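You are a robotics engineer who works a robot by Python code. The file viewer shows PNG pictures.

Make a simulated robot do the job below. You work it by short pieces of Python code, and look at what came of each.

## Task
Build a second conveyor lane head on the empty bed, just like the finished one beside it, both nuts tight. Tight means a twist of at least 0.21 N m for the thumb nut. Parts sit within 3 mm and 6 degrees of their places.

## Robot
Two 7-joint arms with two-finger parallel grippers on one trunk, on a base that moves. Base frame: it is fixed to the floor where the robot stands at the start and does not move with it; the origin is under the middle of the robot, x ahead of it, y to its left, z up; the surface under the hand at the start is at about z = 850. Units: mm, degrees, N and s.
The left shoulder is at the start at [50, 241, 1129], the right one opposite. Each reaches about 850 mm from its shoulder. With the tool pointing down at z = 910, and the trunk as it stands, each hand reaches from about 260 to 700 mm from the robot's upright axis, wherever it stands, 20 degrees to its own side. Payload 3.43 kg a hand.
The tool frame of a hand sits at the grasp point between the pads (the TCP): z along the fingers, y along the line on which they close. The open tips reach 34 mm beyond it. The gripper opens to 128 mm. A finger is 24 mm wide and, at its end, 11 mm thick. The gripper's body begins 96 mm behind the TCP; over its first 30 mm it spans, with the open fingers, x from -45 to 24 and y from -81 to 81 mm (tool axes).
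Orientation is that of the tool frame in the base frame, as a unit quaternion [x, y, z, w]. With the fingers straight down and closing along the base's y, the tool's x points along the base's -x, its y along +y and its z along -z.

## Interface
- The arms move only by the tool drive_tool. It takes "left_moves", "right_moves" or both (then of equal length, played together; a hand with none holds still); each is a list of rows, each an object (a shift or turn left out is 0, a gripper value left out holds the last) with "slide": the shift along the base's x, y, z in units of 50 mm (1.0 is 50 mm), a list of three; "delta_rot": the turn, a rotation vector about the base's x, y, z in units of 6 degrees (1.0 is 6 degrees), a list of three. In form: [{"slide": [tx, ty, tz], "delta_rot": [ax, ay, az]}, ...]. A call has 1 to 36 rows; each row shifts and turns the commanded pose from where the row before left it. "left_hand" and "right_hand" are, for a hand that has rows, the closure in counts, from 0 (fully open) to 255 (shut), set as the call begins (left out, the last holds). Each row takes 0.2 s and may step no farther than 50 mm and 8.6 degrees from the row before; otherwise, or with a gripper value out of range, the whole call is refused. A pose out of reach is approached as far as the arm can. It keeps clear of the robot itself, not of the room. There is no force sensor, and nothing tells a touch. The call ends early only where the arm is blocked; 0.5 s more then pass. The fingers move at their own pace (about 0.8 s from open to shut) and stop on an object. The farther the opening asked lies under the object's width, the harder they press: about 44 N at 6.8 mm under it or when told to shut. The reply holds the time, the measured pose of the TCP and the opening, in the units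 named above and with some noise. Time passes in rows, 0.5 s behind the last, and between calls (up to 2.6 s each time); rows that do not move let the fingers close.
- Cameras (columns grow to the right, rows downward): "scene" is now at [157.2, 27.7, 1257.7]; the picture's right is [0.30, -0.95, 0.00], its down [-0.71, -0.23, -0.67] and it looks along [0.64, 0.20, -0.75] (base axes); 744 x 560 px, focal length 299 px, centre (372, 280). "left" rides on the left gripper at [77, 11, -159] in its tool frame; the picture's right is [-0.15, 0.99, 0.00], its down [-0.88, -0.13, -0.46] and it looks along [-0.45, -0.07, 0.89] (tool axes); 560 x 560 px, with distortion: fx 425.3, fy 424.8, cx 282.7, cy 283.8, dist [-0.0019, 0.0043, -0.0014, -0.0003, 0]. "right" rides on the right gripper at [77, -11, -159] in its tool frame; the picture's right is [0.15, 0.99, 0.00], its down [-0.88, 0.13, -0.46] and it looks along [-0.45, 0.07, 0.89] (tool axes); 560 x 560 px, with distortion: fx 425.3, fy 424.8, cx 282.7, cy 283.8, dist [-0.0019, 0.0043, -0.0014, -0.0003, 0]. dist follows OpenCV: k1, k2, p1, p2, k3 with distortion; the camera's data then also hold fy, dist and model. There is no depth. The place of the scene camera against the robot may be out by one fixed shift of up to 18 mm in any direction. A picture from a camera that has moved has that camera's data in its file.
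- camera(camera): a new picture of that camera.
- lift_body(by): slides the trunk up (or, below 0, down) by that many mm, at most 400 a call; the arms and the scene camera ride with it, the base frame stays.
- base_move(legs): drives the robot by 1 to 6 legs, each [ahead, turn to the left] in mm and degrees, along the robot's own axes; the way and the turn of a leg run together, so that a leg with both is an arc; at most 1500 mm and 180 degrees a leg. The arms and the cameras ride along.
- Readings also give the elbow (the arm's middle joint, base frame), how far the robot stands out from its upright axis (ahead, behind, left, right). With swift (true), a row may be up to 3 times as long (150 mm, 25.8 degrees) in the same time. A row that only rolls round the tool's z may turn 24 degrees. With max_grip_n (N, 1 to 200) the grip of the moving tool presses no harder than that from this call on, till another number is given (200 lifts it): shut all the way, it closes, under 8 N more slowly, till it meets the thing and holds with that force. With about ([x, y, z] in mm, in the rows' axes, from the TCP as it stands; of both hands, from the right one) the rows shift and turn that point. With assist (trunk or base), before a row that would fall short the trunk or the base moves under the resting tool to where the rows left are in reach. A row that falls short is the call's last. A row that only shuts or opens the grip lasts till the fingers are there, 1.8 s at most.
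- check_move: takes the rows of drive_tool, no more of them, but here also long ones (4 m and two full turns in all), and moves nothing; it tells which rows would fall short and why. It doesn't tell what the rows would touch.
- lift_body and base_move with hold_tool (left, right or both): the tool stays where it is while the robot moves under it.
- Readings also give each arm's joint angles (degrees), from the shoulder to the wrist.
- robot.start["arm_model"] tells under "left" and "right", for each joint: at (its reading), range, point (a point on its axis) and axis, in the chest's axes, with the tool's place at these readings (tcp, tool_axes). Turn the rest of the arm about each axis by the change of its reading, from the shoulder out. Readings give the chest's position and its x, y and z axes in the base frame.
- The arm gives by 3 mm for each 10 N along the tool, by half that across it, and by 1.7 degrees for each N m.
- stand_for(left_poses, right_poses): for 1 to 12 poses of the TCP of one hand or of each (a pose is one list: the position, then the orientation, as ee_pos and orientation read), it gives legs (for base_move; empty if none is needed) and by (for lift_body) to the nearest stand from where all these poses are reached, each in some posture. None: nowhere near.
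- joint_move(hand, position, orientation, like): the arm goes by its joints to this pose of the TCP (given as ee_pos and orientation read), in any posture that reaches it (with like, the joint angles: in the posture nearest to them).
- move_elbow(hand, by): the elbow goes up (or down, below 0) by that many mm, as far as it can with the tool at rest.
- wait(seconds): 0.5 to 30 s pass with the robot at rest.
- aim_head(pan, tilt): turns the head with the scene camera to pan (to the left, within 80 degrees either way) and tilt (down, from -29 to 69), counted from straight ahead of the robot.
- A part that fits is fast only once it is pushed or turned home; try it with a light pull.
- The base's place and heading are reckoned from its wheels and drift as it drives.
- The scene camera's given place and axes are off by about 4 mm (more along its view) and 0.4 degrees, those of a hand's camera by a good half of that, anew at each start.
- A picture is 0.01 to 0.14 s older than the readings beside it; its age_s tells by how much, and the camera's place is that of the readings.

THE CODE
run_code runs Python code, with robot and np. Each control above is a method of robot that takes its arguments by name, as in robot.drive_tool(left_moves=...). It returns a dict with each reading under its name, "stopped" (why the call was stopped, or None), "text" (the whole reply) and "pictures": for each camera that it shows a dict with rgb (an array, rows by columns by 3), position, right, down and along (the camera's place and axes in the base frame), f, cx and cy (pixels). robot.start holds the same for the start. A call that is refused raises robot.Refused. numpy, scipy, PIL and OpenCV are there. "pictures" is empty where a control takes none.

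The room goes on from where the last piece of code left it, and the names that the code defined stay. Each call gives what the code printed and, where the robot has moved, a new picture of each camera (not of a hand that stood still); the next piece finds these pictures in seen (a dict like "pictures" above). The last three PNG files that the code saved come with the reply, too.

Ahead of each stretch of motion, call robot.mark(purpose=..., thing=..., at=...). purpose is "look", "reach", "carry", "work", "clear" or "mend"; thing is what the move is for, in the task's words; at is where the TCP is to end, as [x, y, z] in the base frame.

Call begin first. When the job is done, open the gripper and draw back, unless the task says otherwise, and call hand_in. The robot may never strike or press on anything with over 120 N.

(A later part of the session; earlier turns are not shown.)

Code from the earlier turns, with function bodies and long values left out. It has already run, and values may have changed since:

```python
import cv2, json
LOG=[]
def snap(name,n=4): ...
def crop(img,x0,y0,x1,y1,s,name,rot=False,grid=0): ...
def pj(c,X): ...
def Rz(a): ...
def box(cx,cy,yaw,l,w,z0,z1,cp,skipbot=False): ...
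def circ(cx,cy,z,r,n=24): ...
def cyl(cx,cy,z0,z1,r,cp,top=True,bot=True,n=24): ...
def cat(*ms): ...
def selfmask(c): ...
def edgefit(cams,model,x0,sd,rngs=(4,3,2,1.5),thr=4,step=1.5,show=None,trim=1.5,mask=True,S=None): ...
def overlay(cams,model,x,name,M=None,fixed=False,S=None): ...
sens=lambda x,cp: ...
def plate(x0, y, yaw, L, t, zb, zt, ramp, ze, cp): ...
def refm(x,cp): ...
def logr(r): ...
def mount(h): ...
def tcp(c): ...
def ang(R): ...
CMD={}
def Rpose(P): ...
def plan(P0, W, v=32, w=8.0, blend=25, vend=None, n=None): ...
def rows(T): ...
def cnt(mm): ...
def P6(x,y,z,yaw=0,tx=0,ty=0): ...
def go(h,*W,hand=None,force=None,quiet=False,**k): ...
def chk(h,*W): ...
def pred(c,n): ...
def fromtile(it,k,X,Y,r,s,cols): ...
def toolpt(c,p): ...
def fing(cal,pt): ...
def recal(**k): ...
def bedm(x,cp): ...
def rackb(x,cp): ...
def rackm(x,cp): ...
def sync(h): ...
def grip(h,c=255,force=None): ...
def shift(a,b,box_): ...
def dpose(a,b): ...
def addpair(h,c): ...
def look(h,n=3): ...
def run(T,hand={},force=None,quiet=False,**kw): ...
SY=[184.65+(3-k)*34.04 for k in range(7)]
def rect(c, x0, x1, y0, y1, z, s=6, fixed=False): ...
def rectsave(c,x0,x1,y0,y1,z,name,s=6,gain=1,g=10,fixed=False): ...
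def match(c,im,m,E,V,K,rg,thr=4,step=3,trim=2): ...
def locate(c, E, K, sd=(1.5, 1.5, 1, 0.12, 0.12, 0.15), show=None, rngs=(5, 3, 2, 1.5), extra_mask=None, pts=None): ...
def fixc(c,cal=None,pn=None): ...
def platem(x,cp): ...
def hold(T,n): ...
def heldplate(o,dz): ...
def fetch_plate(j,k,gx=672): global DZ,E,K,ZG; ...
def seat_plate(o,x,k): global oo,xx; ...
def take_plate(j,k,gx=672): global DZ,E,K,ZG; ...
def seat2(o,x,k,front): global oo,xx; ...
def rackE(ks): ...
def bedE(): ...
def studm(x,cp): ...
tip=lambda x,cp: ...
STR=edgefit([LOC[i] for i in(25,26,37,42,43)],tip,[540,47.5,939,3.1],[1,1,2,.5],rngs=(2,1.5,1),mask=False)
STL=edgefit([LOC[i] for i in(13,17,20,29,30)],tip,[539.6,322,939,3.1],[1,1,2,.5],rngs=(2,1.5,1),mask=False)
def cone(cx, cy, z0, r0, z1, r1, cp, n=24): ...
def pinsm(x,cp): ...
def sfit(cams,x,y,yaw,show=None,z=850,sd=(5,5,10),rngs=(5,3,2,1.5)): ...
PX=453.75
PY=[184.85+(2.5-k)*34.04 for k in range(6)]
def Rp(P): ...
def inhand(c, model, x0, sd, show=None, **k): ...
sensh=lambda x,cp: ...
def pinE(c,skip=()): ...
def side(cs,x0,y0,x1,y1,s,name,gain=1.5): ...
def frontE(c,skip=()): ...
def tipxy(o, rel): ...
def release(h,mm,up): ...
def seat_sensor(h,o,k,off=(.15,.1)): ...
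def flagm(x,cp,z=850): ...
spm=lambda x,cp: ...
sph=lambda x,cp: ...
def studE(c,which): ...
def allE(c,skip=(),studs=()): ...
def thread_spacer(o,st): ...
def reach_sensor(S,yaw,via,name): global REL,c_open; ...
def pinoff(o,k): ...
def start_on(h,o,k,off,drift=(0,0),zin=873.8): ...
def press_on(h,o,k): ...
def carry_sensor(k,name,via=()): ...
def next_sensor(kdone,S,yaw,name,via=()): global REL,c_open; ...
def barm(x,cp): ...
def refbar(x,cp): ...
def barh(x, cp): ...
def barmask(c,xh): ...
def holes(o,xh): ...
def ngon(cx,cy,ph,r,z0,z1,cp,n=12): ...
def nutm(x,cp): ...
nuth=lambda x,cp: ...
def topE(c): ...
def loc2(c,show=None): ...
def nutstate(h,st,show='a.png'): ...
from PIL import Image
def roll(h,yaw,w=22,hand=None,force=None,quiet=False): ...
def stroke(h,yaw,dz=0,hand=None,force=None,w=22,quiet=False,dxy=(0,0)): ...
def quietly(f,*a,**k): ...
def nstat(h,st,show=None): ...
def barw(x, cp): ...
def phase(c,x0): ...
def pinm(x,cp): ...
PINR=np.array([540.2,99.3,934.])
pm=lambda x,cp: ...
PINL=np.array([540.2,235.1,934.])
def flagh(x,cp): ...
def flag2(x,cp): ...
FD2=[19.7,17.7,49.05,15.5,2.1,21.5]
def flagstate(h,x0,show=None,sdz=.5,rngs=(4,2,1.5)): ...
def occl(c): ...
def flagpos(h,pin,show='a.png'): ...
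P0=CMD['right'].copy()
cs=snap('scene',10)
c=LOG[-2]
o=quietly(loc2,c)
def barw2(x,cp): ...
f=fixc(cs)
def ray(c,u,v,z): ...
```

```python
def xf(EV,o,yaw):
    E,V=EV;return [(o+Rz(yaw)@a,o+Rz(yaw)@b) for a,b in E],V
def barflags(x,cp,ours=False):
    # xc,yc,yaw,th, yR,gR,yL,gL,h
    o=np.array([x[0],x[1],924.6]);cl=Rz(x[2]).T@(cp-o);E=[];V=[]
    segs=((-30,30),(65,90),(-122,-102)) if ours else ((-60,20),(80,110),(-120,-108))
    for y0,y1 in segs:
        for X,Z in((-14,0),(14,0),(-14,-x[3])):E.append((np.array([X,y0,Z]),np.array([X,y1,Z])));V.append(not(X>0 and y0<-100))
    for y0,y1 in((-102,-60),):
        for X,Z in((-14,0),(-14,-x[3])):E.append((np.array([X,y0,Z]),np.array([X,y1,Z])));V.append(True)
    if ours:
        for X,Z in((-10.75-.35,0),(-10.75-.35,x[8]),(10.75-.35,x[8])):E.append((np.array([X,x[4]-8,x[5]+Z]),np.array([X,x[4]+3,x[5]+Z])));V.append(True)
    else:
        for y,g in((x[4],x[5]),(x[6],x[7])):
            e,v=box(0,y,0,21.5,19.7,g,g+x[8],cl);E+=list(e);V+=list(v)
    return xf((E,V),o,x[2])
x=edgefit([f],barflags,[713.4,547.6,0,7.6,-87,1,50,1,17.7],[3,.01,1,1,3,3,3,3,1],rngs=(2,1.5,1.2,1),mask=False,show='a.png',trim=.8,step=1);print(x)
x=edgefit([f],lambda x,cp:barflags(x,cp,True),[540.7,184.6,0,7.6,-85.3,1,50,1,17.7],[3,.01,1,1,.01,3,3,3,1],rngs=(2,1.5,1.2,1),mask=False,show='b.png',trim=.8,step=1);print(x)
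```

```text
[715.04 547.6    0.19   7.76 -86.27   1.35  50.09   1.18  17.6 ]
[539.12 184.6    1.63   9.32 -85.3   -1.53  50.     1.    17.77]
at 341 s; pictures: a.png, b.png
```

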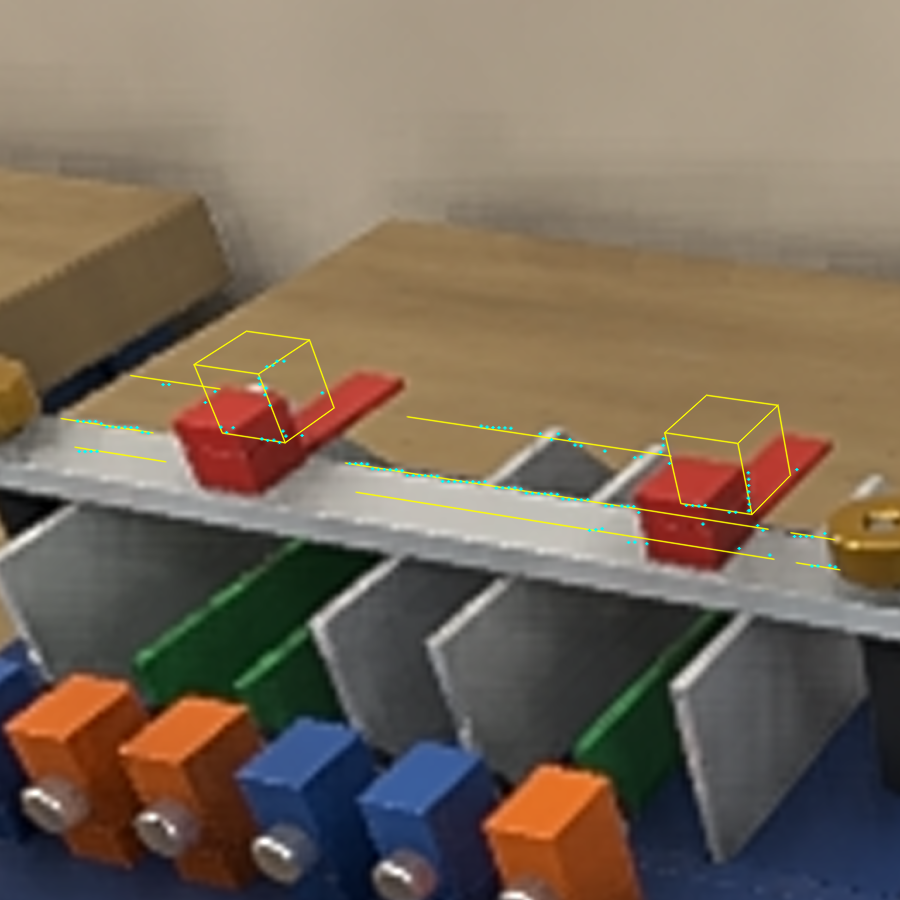

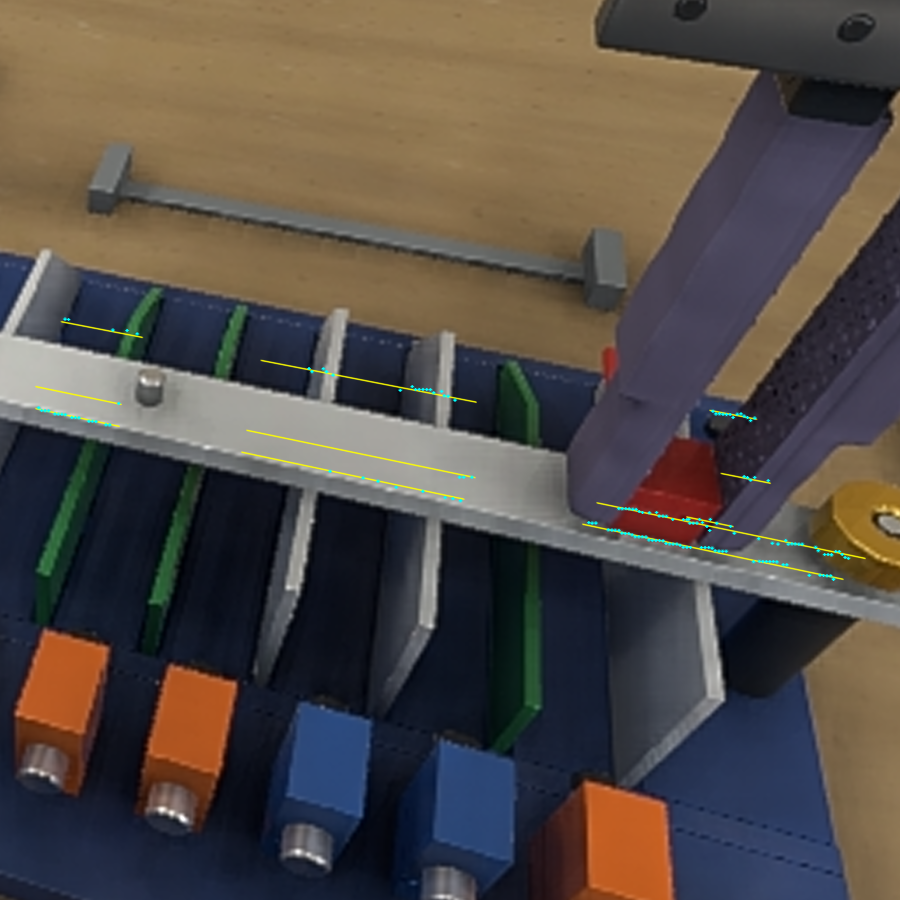

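```python
f=dict(fixc(cs));f['fixed']=True
x=edgefit([f],barflags,[713.4,547.6,0,7.6,-87,1,50,1,17.7],[3,.01,1,1,3,3,3,3,1],rngs=(2,1.5,1.2,1),mask=False,show='a.png',trim=.8,step=1);print(x)
x=edgefit([f],lambda x,cp:barflags(x,cp,True),[540.7,184.6,0,7.6,-85.3,1,50,1,17.7],[3,.01,1,1,.01,3,3,3,1],rngs=(2,1.5,1.2,1),mask=False,show='b.png',trim=.8,step=1);print(x)
```

```text
[710.6  547.6   -0.02   7.33 -86.54   0.81  49.82   0.81  17.38]
[540.09 184.6    0.38   7.77 -85.3    0.67  50.     1.    17.89]
at 341 s; pictures: a.png, b.png
```

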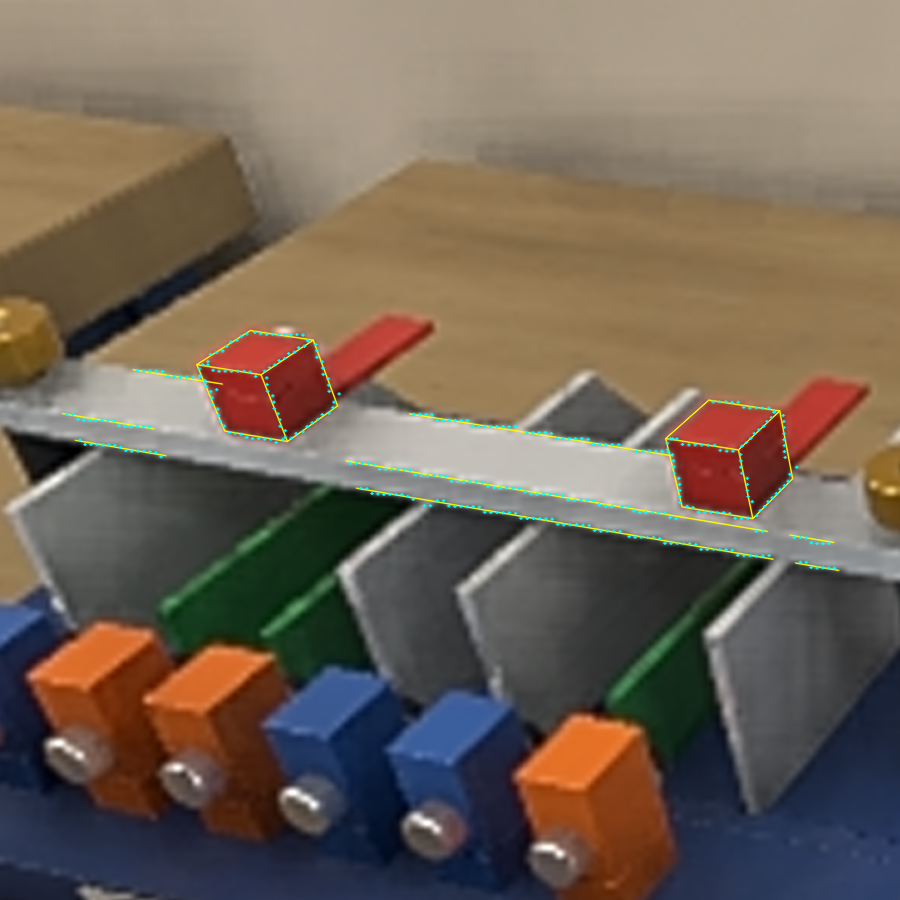

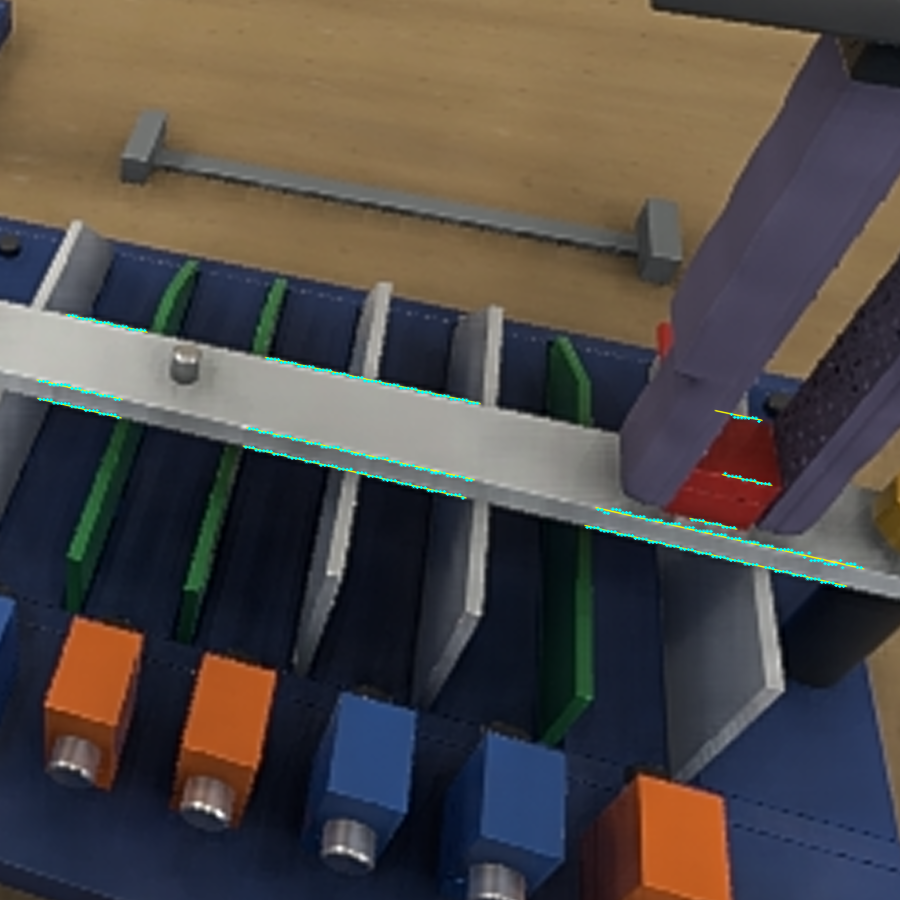

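```python
robot.mark(purpose='clear',thing='right flag',at=[500,-130,1010])
release('right',32,5.3)
P0=CMD['right'].copy();WR=[P0+[0,0,48,0,0,0],P6(500,-130,1010,0)]
P1=CMD['left'].copy();WL=[P1+[3,-2,95,0,0,8],P6(515,400,1000,-28),P6(540.4,235.1,1003,-2),P6(540.4,235.1,979,0)]
chk('right',*WR);chk('left',*WL)
robot.mark(purpose='carry',thing='left flag',at=[540.2,235.1,961.5])
run({'right':plan(P0,WR,v=30,blend=18),'left':plan(P1,WL,v=30,blend=24)})
o,x,p=flagpos('left',PINL)
```

```text
right t 341.5 cmd [540.75  99.5  962.3   -0.1    0.    -0.1 ] 
   err cam [ 0.33  0.91 -0.59  0.21 -0.17  0.28] read [ 1.25  1.1  -0.2   0.1  -0.11  0.21] open 32.1 q [114, 26, -86, 105, -66, 98, -98]
every row is in reach
every row is in reach
left t 345.1 cmd [540.4 235.1 979.    0.    0.    0. ] 
   err cam [ 0.14  1.06 -1.6   0.24  0.06 -0.22] read [-0.8   0.8  -1.    0.34  0.23 -0.23] open 19.2 q [125, 25, -96, 103, 123, -92, 77]
right t 345.1 cmd [ 500. -130. 1010.    0.    0.    0.] 
   err cam [ 0.81  0.81  0.39 -0.07 -0.19  0.17] read [ 0.1   1.2   0.4   0.   -0.11  0.11] open 32.1 q [125, 66, -86, 116, -60, 114, -123]
locate 192 d [-0.12 -0.08 -0.41 -0.04  0.11  0.08] +- [0.1  0.08 0.11 0.04 0.05 0.02] n 1011 med 0.28 tcp [540.42 236.09 976.99   0.2    0.17  -0.14]
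in hand [  0.27  -0.11   0.42 -35.91] base centre - pin [  0.38   1.   941.07] yaw 0.2855221535311962 tcp-cmd [ 0.02  0.99 -2.01  0.2   0.17 -0.14]
at 345 s; pictures: scene, right, left, a.png
```

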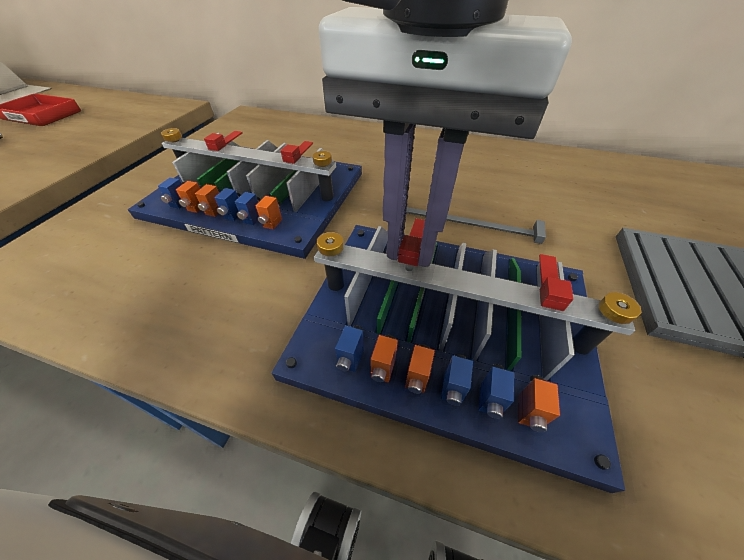

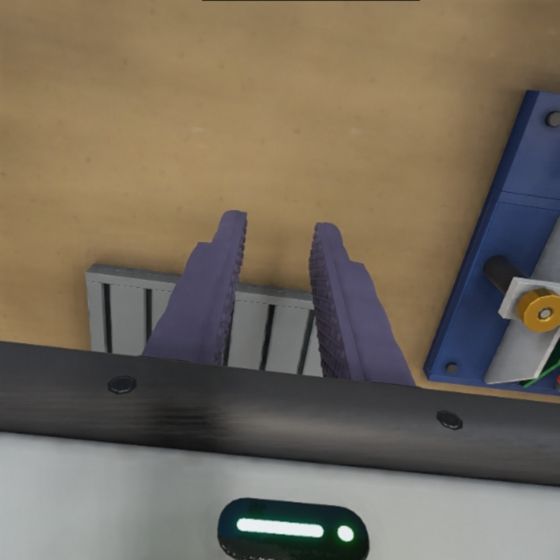

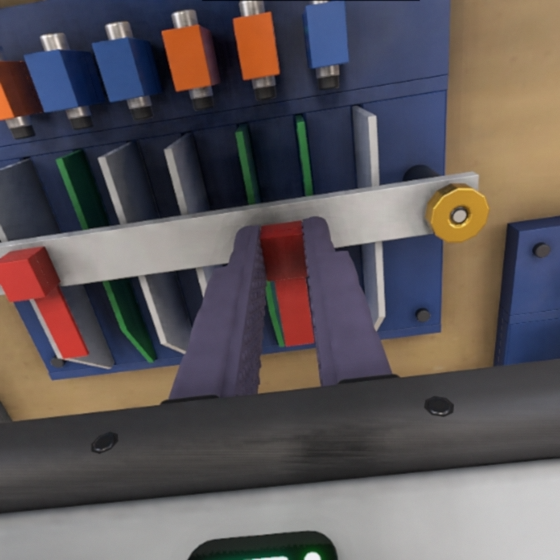

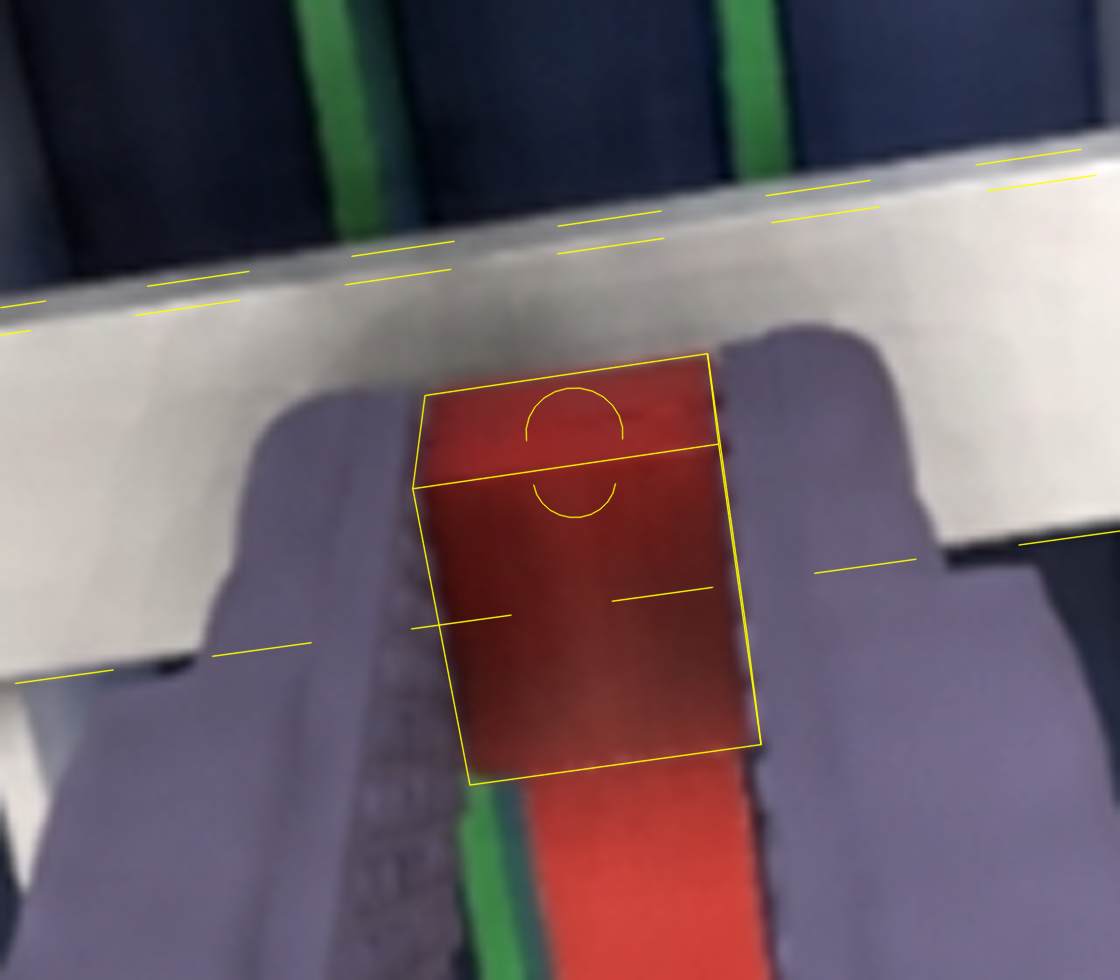

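```python
def barw3(x,cp):
    xc,zt,w,th,yw,ny=x;E=[];V=[]
    X=lambda y:xc-np.tan(np.radians(yw))*(y-235)
    for y0,y1 in((125,160),(160,195),(268,300)):
        for dx,Z in((-w/2,zt),(w/2,zt),(-w/2,zt-th)):E.append((np.array([X(y0)+dx,y0,Z]),np.array([X(y1)+dx,y1,Z])));V.append(True)
    return cat((E,V),circ(X(ny),ny,zt+14.2,3.05))
print(edgefit([o],barw3,[539.8,924,28.07,7.6,0,322.15],[2,3,.08,.3,.3,.2],rngs=(2.5,1.5,1.2),show='b.png'))
print(edgefit([o],lambda x,cp:cat(ngon(x[0],x[1],x[2],13.4,x[3]-9.3,x[3],cp),circ(x[0],x[1],x[3],4.75)),[STL[0],STL[1],-7,938.],[2,.2,10,3],rngs=(3,2,1.5),show='c.png'))
```

```text
[539.56 924.26  28.06   7.6    0.28 322.17]
[539.44 322.13  -8.89 939.01]
at 345 s; pictures: b.png, c.png
```

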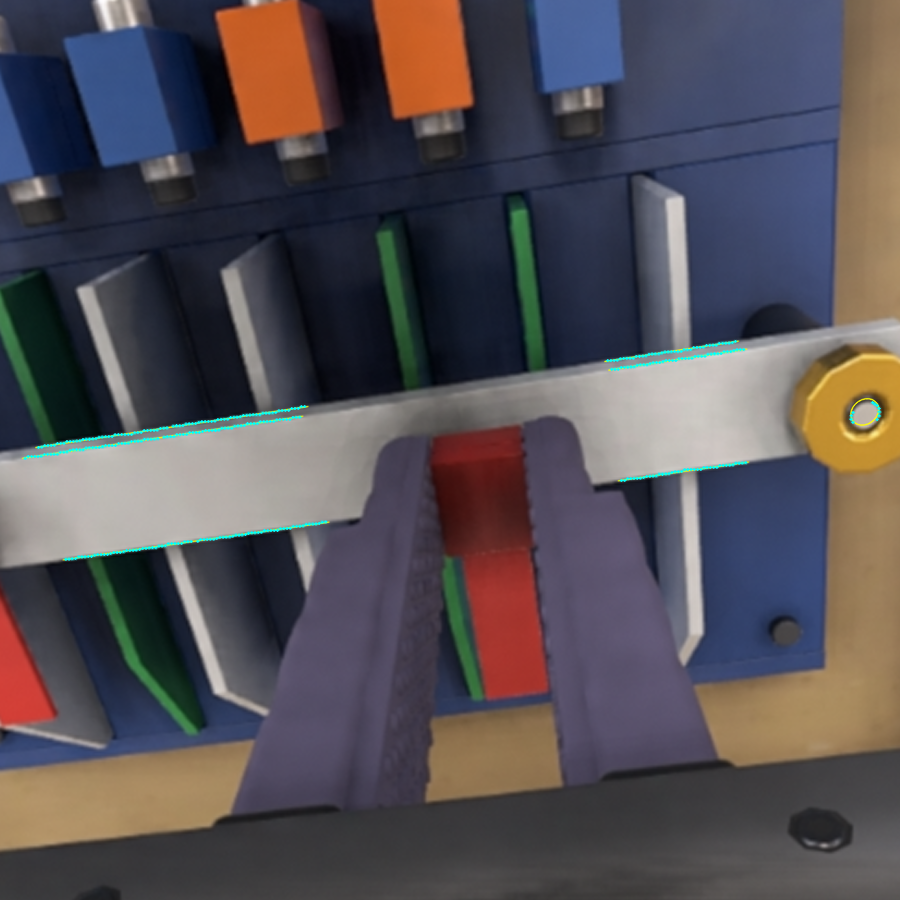

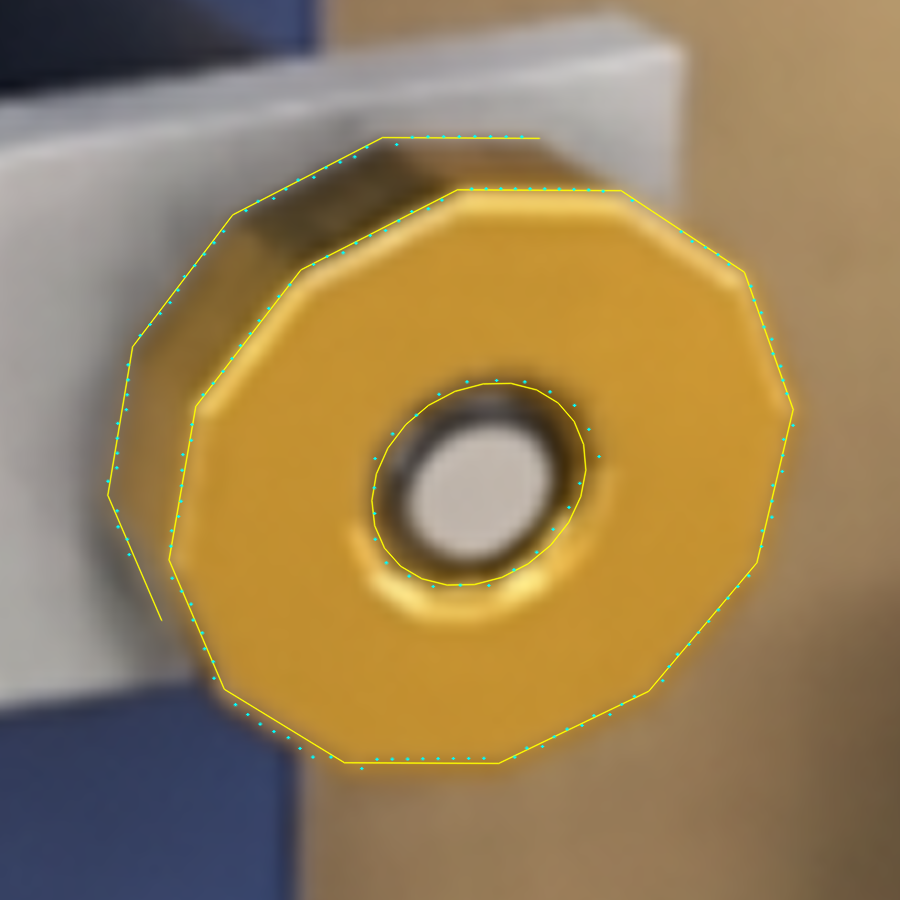

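```python
PINL2=np.array([539.6,235.1,934.]);P0=CMD['left'].copy()
go('left',P0+[-.8,-1.,-2.5,-.15,-.1,-.2],P0+[-.8,-1.,-11,-.15,-.1,-.2],v=3.0,blend=1)
o,x,p=flagpos('left',PINL2)
```

```text
left t 346.6 cmd [539.6  234.1  968.    -0.15  -0.1   -0.2 ] 
   err cam [-0.14  1.89 -2.4   0.49  0.08 -0.06] read [-0.7   1.   -1.7   0.49 -0.02 -0.03] open 19.2 q [124, 25, -96, 104, 121, -91, 78]
locate 193 d [-0.21 -1.2  -0.72 -0.01  0.4  -0.04] +- [0.09 0.07 0.1  0.04 0.05 0.02] n 1008 med 0.29 tcp [539.25 234.79 964.88   0.33   0.38  -0.3 ]
in hand [  0.21  -0.02   0.3  -35.91] base centre - pin [ -0.37  -0.12 928.97] yaw 0.00640047586951753 tcp-cmd [-0.35  0.69 -3.12  0.48  0.48 -0.1 ]
at 347 s; pictures: scene, left, a.png
```

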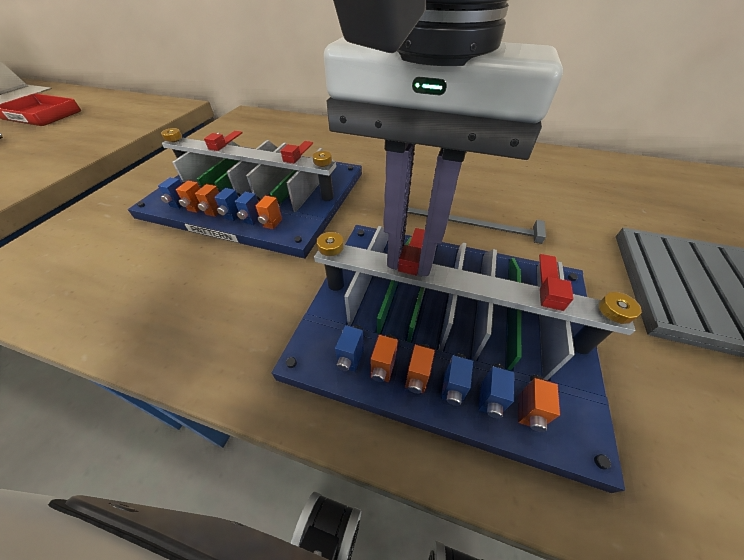

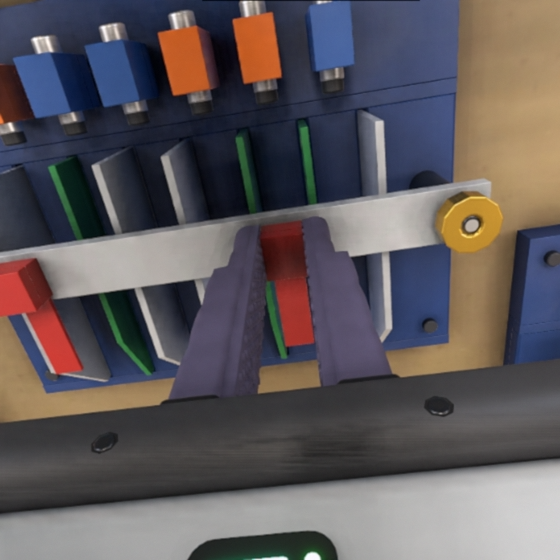

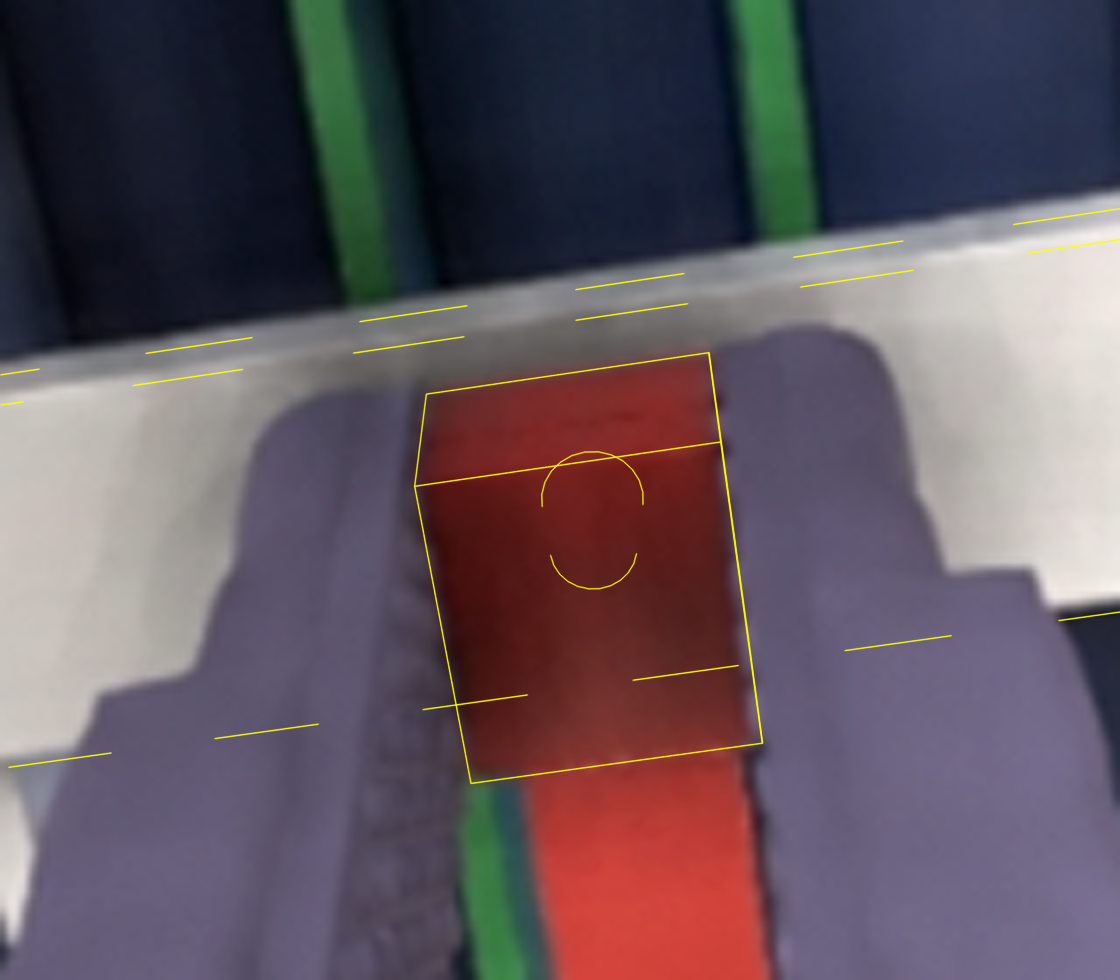

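```python
robot.mark(purpose='work',thing='left flag',at=[540,235.1,961])
P0=CMD['left'].copy()
go('left',P0+[.2,0,-9,0,0,0],v=3.2)
o,x,p=flagpos('left',PINL2)
cs=snap('scene',10);crop(cs,365,215,465,295,10,'b.png')
```

```text
left t 347.6 cmd [539.8  234.1  959.    -0.15  -0.1   -0.2 ] 
   err cam [-0.74  1.57  3.82  0.26  0.02  0.04] read [ 0.1   1.2   4.3   0.26 -0.01  0.09] open 19.2 q [123, 25, -96, 105, 121, -91, 78]
locate 194 d [ 0.03 -0.64 -0.32 -0.07  0.03 -0.09] +- [0.08 0.07 0.1  0.04 0.05 0.02] n 1011 med 0.27 tcp [539.08 235.04 962.51   0.03  -0.05  -0.25]
in hand [  0.21  -0.03   0.32 -35.93] base centre - pin [ -0.28  -0.07 926.58] yaw 0.07138155985308417 tcp-cmd [-0.72  0.94  3.51  0.18  0.05 -0.05]
at 348 s; pictures: scene, a.png, b.png
```

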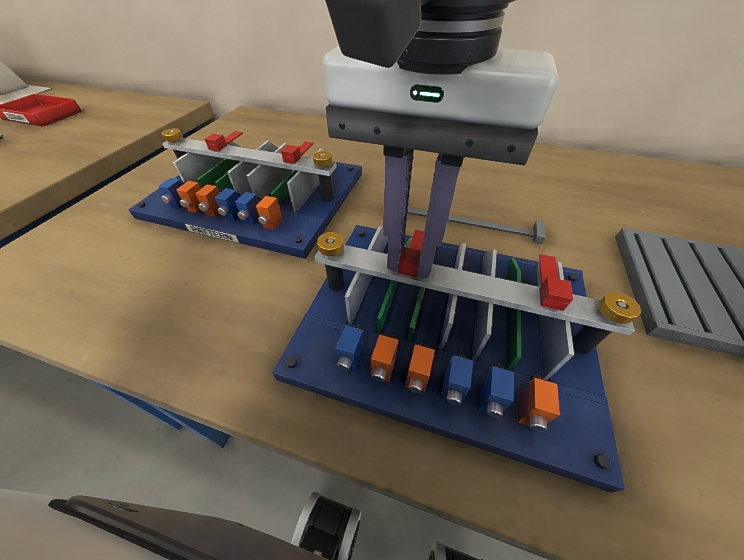

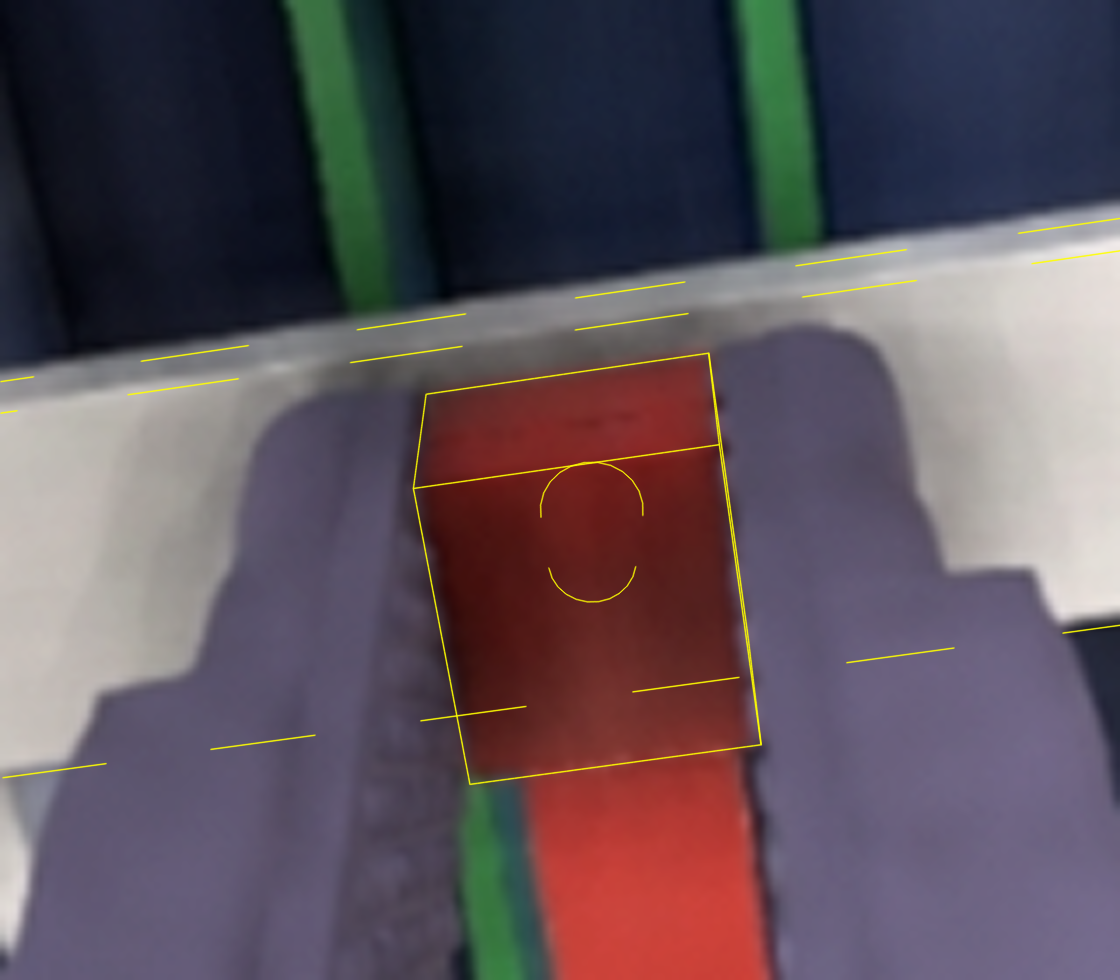

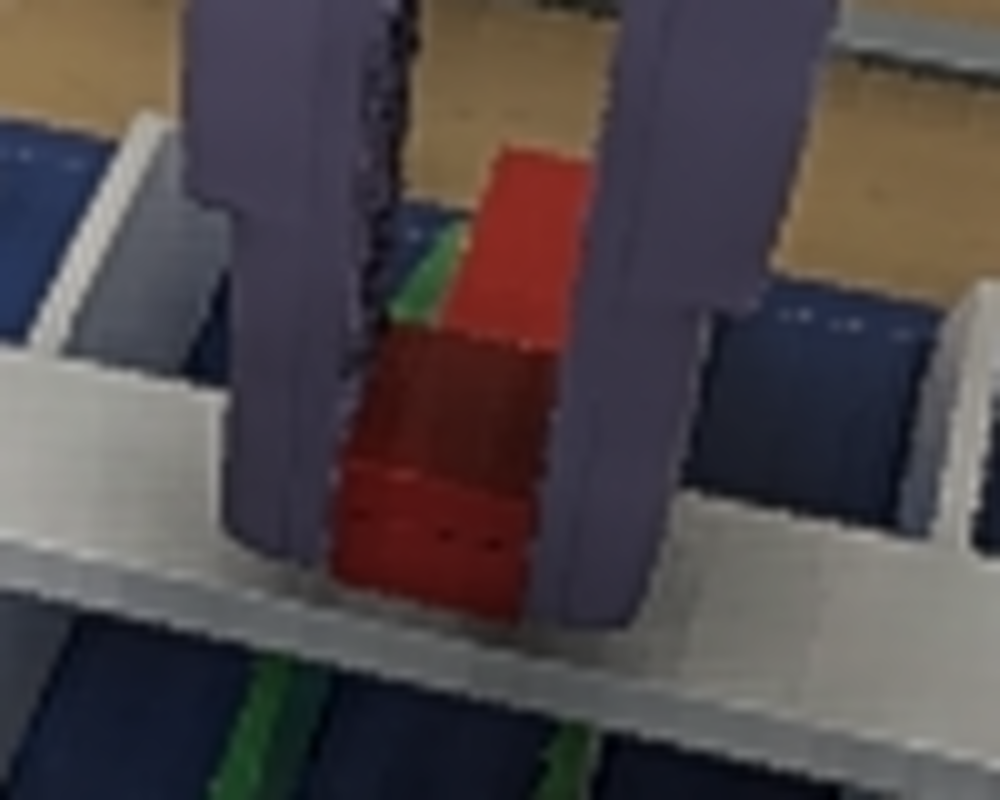

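```python
f=dict(fixc(cs));f['fixed']=True
def barflags2(x,cp):
    o=np.array([x[0],x[1],924.6]);cl=Rz(x[2]).T@(cp-o);E=[];V=[]
    for y0,y1 in ((-60,15),(85,110),(-120,-108)):
        for X,Z in((-14,0),(14,0),(-14,-x[3])):E.append((np.array([X,y0,Z]),np.array([X,y1,Z])));V.append(not(X>0 and y0<-100))
    for y0,y1 in((-102,-60),(15,85)):
        for X,Z in((-14,0),(-14,-x[3])):E.append((np.array([X,y0,Z]),np.array([X,y1,Z])));V.append(True)
    for X,Z in((-10.75-.3,0),(-10.75-.3,x[8]),(10.75-.3,x[8])):E.append((np.array([X,x[6]-7,x[7]+Z]),np.array([X,x[6]+7,x[7]+Z])));V.append(True)
    e,v=box(-.3,x[4],0,21.5,19.7,x[5],x[5]+x[8],cl);E+=list(e);V+=list(v)
    return xf((E,V),o,x[2])
print(edgefit([f],barflags2,[540.3,184.6,0.2,7.6,-85.3,1,50.5,1,17.7],[3,.01,1,1,2,3,.01,3,1],rngs=(2,1.5,1.2,1),mask=False,show='a.png',trim=.8,step=1))
print(edgefit([f],barflags,[711,547.6,0,7.6,-87,1,50,1,17.7],[3,.01,1,1,3,3,3,3,1],rngs=(2,1.5,1.2,1),mask=False,trim=.8,step=1))
```

```text
[540.   184.6    0.25   7.5  -85.54   0.93  50.5    1.31  17.59]
[710.87 547.6    0.1    7.53 -86.24   0.51  50.13   0.67  17.47]
at 348 s; pictures: a.png
```

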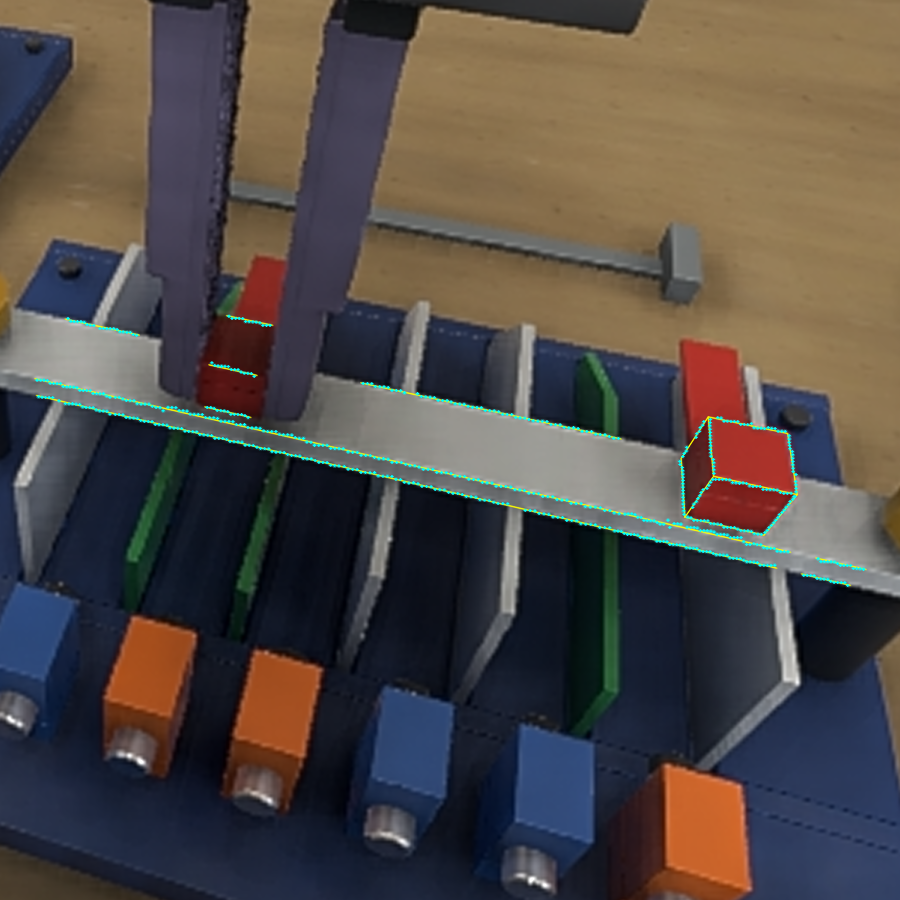

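```python
robot.mark(purpose='clear',thing='left flag',at=[500,470,1010])
release('left',32,5.5)
P0=CMD['left'].copy();W=[P0+[0,0,50,0,0,0],P6(510,470,1015,0)]
chk('left',*W)
go('left',*W,v=30,blend=18)
cs=snap('scene',10);crop(cs,110,100,660,510,2.6,'a.png')
```

```text
left t 348.3 cmd [539.8  234.1  964.5   -0.15  -0.1   -0.2 ] 
   err cam [ 1.21  0.46 -1.44  0.26  0.06 -0.06] read [ 0.9   1.2  -1.9   0.26 -0.01  0.09] open 32.4 q [123, 25, -96, 104, 121, -91, 78]
every row is in reach
left t 350.9 cmd [ 510.  470. 1015.    0.    0.    0.] 
   err cam [-0.61  0.09 -2.14  0.08 -0.03 -0.31] read [ 0.   -0.4  -2.2   0.11 -0.11 -0.23] open 32.4 q [131, 64, -95, 113, 120, -112, 53]
at 351 s; pictures: scene, left, a.png
```

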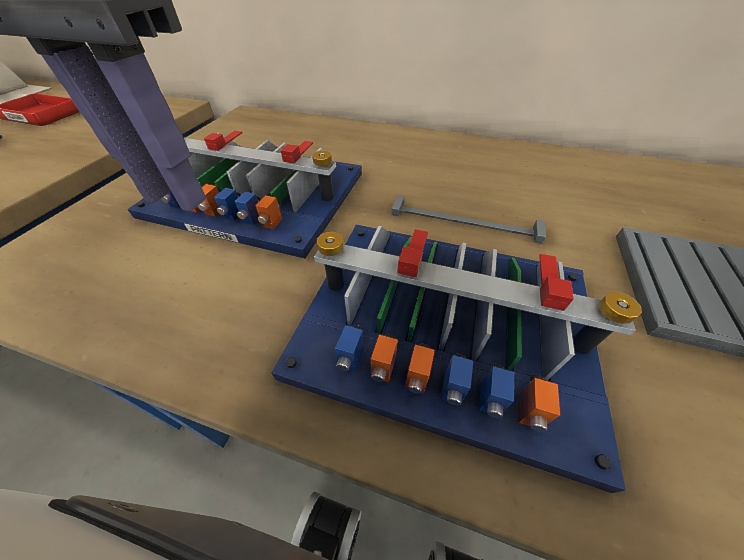

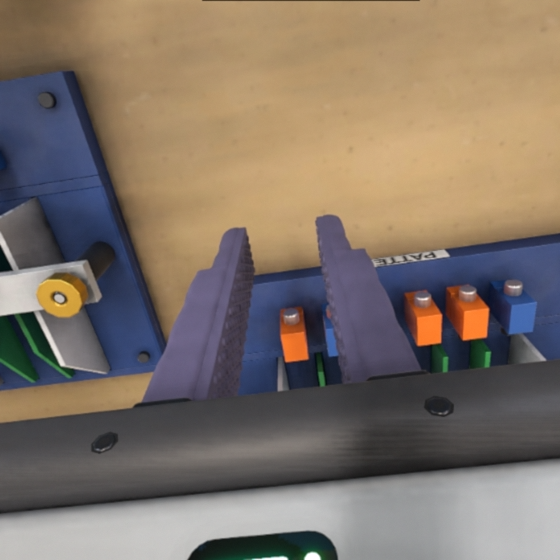

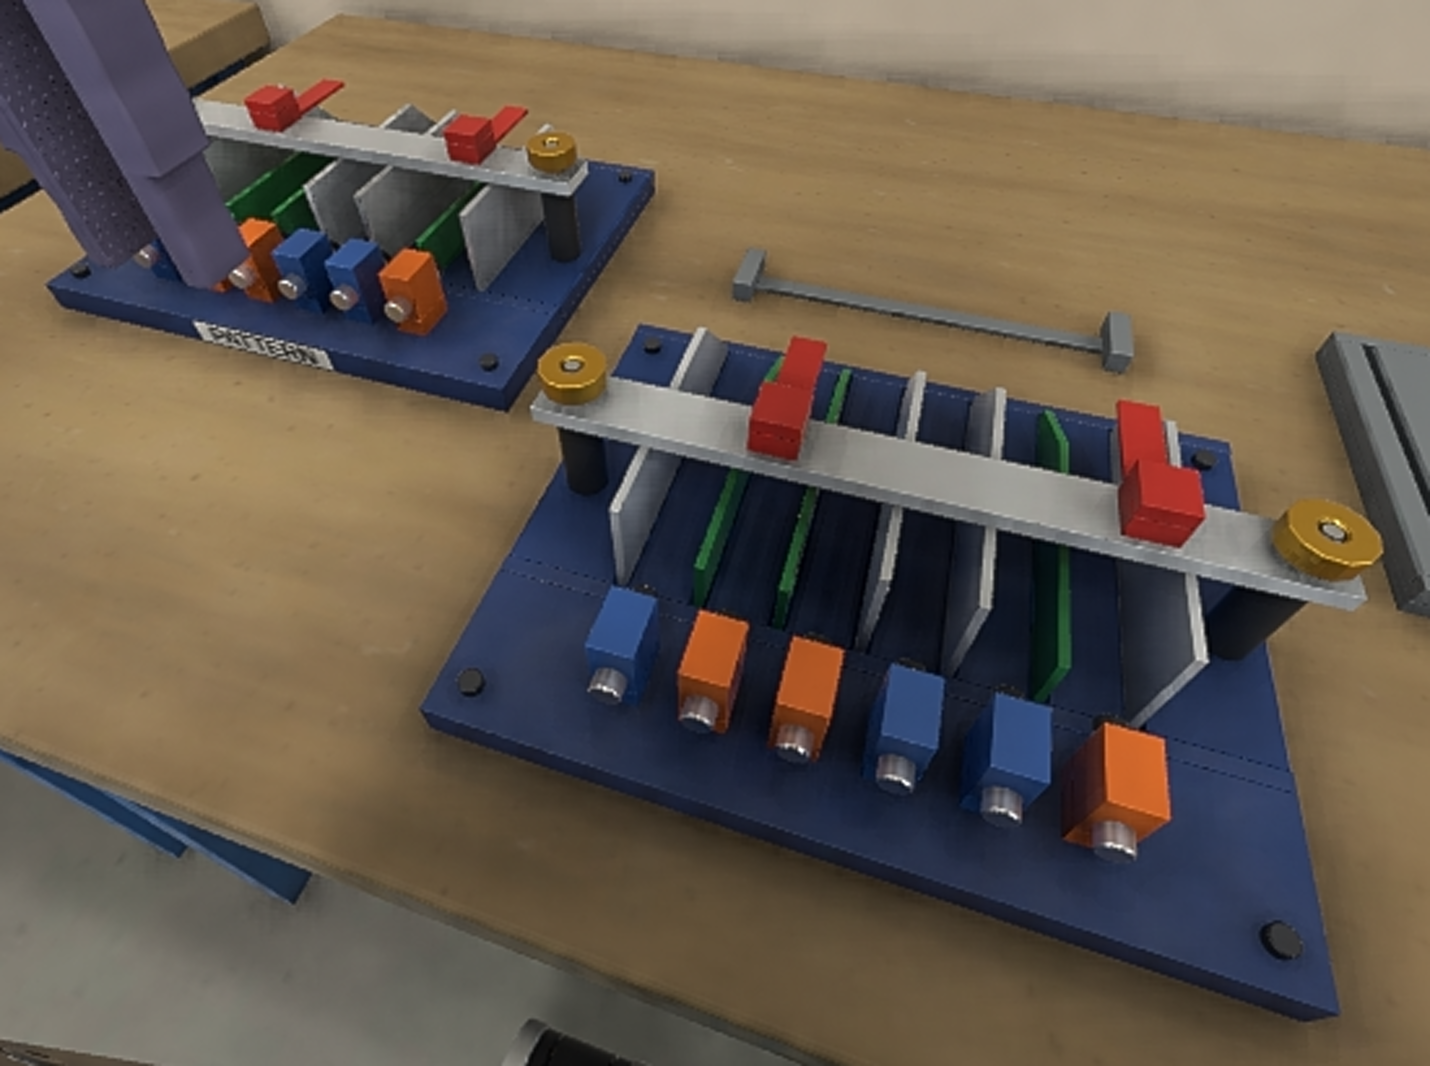

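```python
f=dict(fixc(cs));f['fixed']=True
fp=dict(fixc([c for c in LOG if c['name']=='scene'][-2]));fp['fixed']=True
fm=lambda x,cp:flag2(np.r_[x[:3],925.2,FD2],cp)
for nm,c,p0 in(('ours R',f,(540,99.2)),('ours L',f,(540,235)),('pattern R',fp,(710.8,461.3)),('pattern L',fp,(710.8,597.6))):
    print(nm,edgefit([c],fm,[*p0,0],[3,3,4],rngs=(2,1.5,1.2),mask=False,trim=.8,step=1))
sm=lambda x,cp:box(x[0],x[1],x[2],25.8,17.8,868,905.5,cp,True)
dx,dy=710.8-540.1,362.3
for k in range(6):
    a=edgefit([f],sm,[PX,PY[k],0],[3,3,4],rngs=(2,1.5,1.2),mask=False,trim=.8,step=1)
    b=edgefit([fp],sm,[PX+dx,PY[k]+dy,0],[3,3,4],rngs=(2,1.5,1.2),mask=False,trim=.8,step=1)
    print('sensor',k,'ours',a,'pattern shifted',b-[dx,dy,0])
# pattern reprojected check of the plates: front vertical edges and tops
print(SY)
from PIL import ImageDraw
def orth(c,x0,y0,z,s=3):
    xs=np.arange(x0+230,x0,-1/s);ys=np.arange(y0+330,y0,-1/s);X,Y=np.meshgrid(xs,ys,indexing='ij')
    q=pj(c,np.c_[X.ravel(),Y.ravel(),np.full(X.size,z)]).astype(np.float32)
    return cv2.remap(c['rgb'],q[:,0].reshape(X.shape),q[:,1].reshape(X.shape),cv2.INTER_CUBIC)
Image.fromarray(np.hstack([orth(fp,410+dx,20+dy,916,2.2),orth(f,410,20,916,2.2)])).save('a.png')
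```

```text
ours R [540.39  98.91   0.48]
ours L [539.7  235.07  -0.14]
pattern R [710.72 461.16   0.12]
pattern L [710.78 597.69   0.51]
sensor 0 ours [453.48 269.81   0.46] pattern shifted [452.63 267.7    0.27]
sensor 1 ours [453.57 235.7    0.31] pattern shifted [453.05 234.24   0.47]
sensor 2 ours [453.51 201.66   0.26] pattern shifted [452.88 200.17   0.06]
sensor 3 ours [453.57 167.58   0.74] pattern shifted [452.65 166.13   0.83]
sensor 4 ours [453.55 133.6   -0.19] pattern shifted [452.91 131.97  -0.19]
sensor 5 ours [453.54  99.53  -0.32] pattern shifted [452.73  97.98  -0.51]
[286.77, 252.73000000000002, 218.69, 184.65, 150.61, 116.57000000000001, 82.53]
at 351 s; pictures: a.png
```

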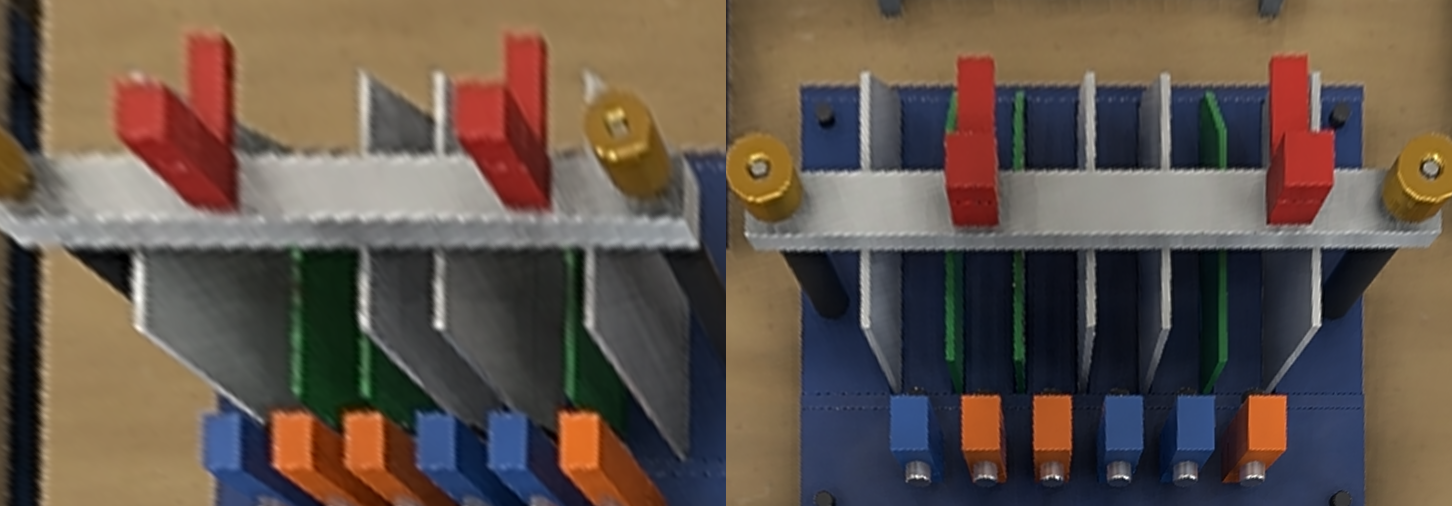

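Request:
hand_in()

```text
Handed in.
```

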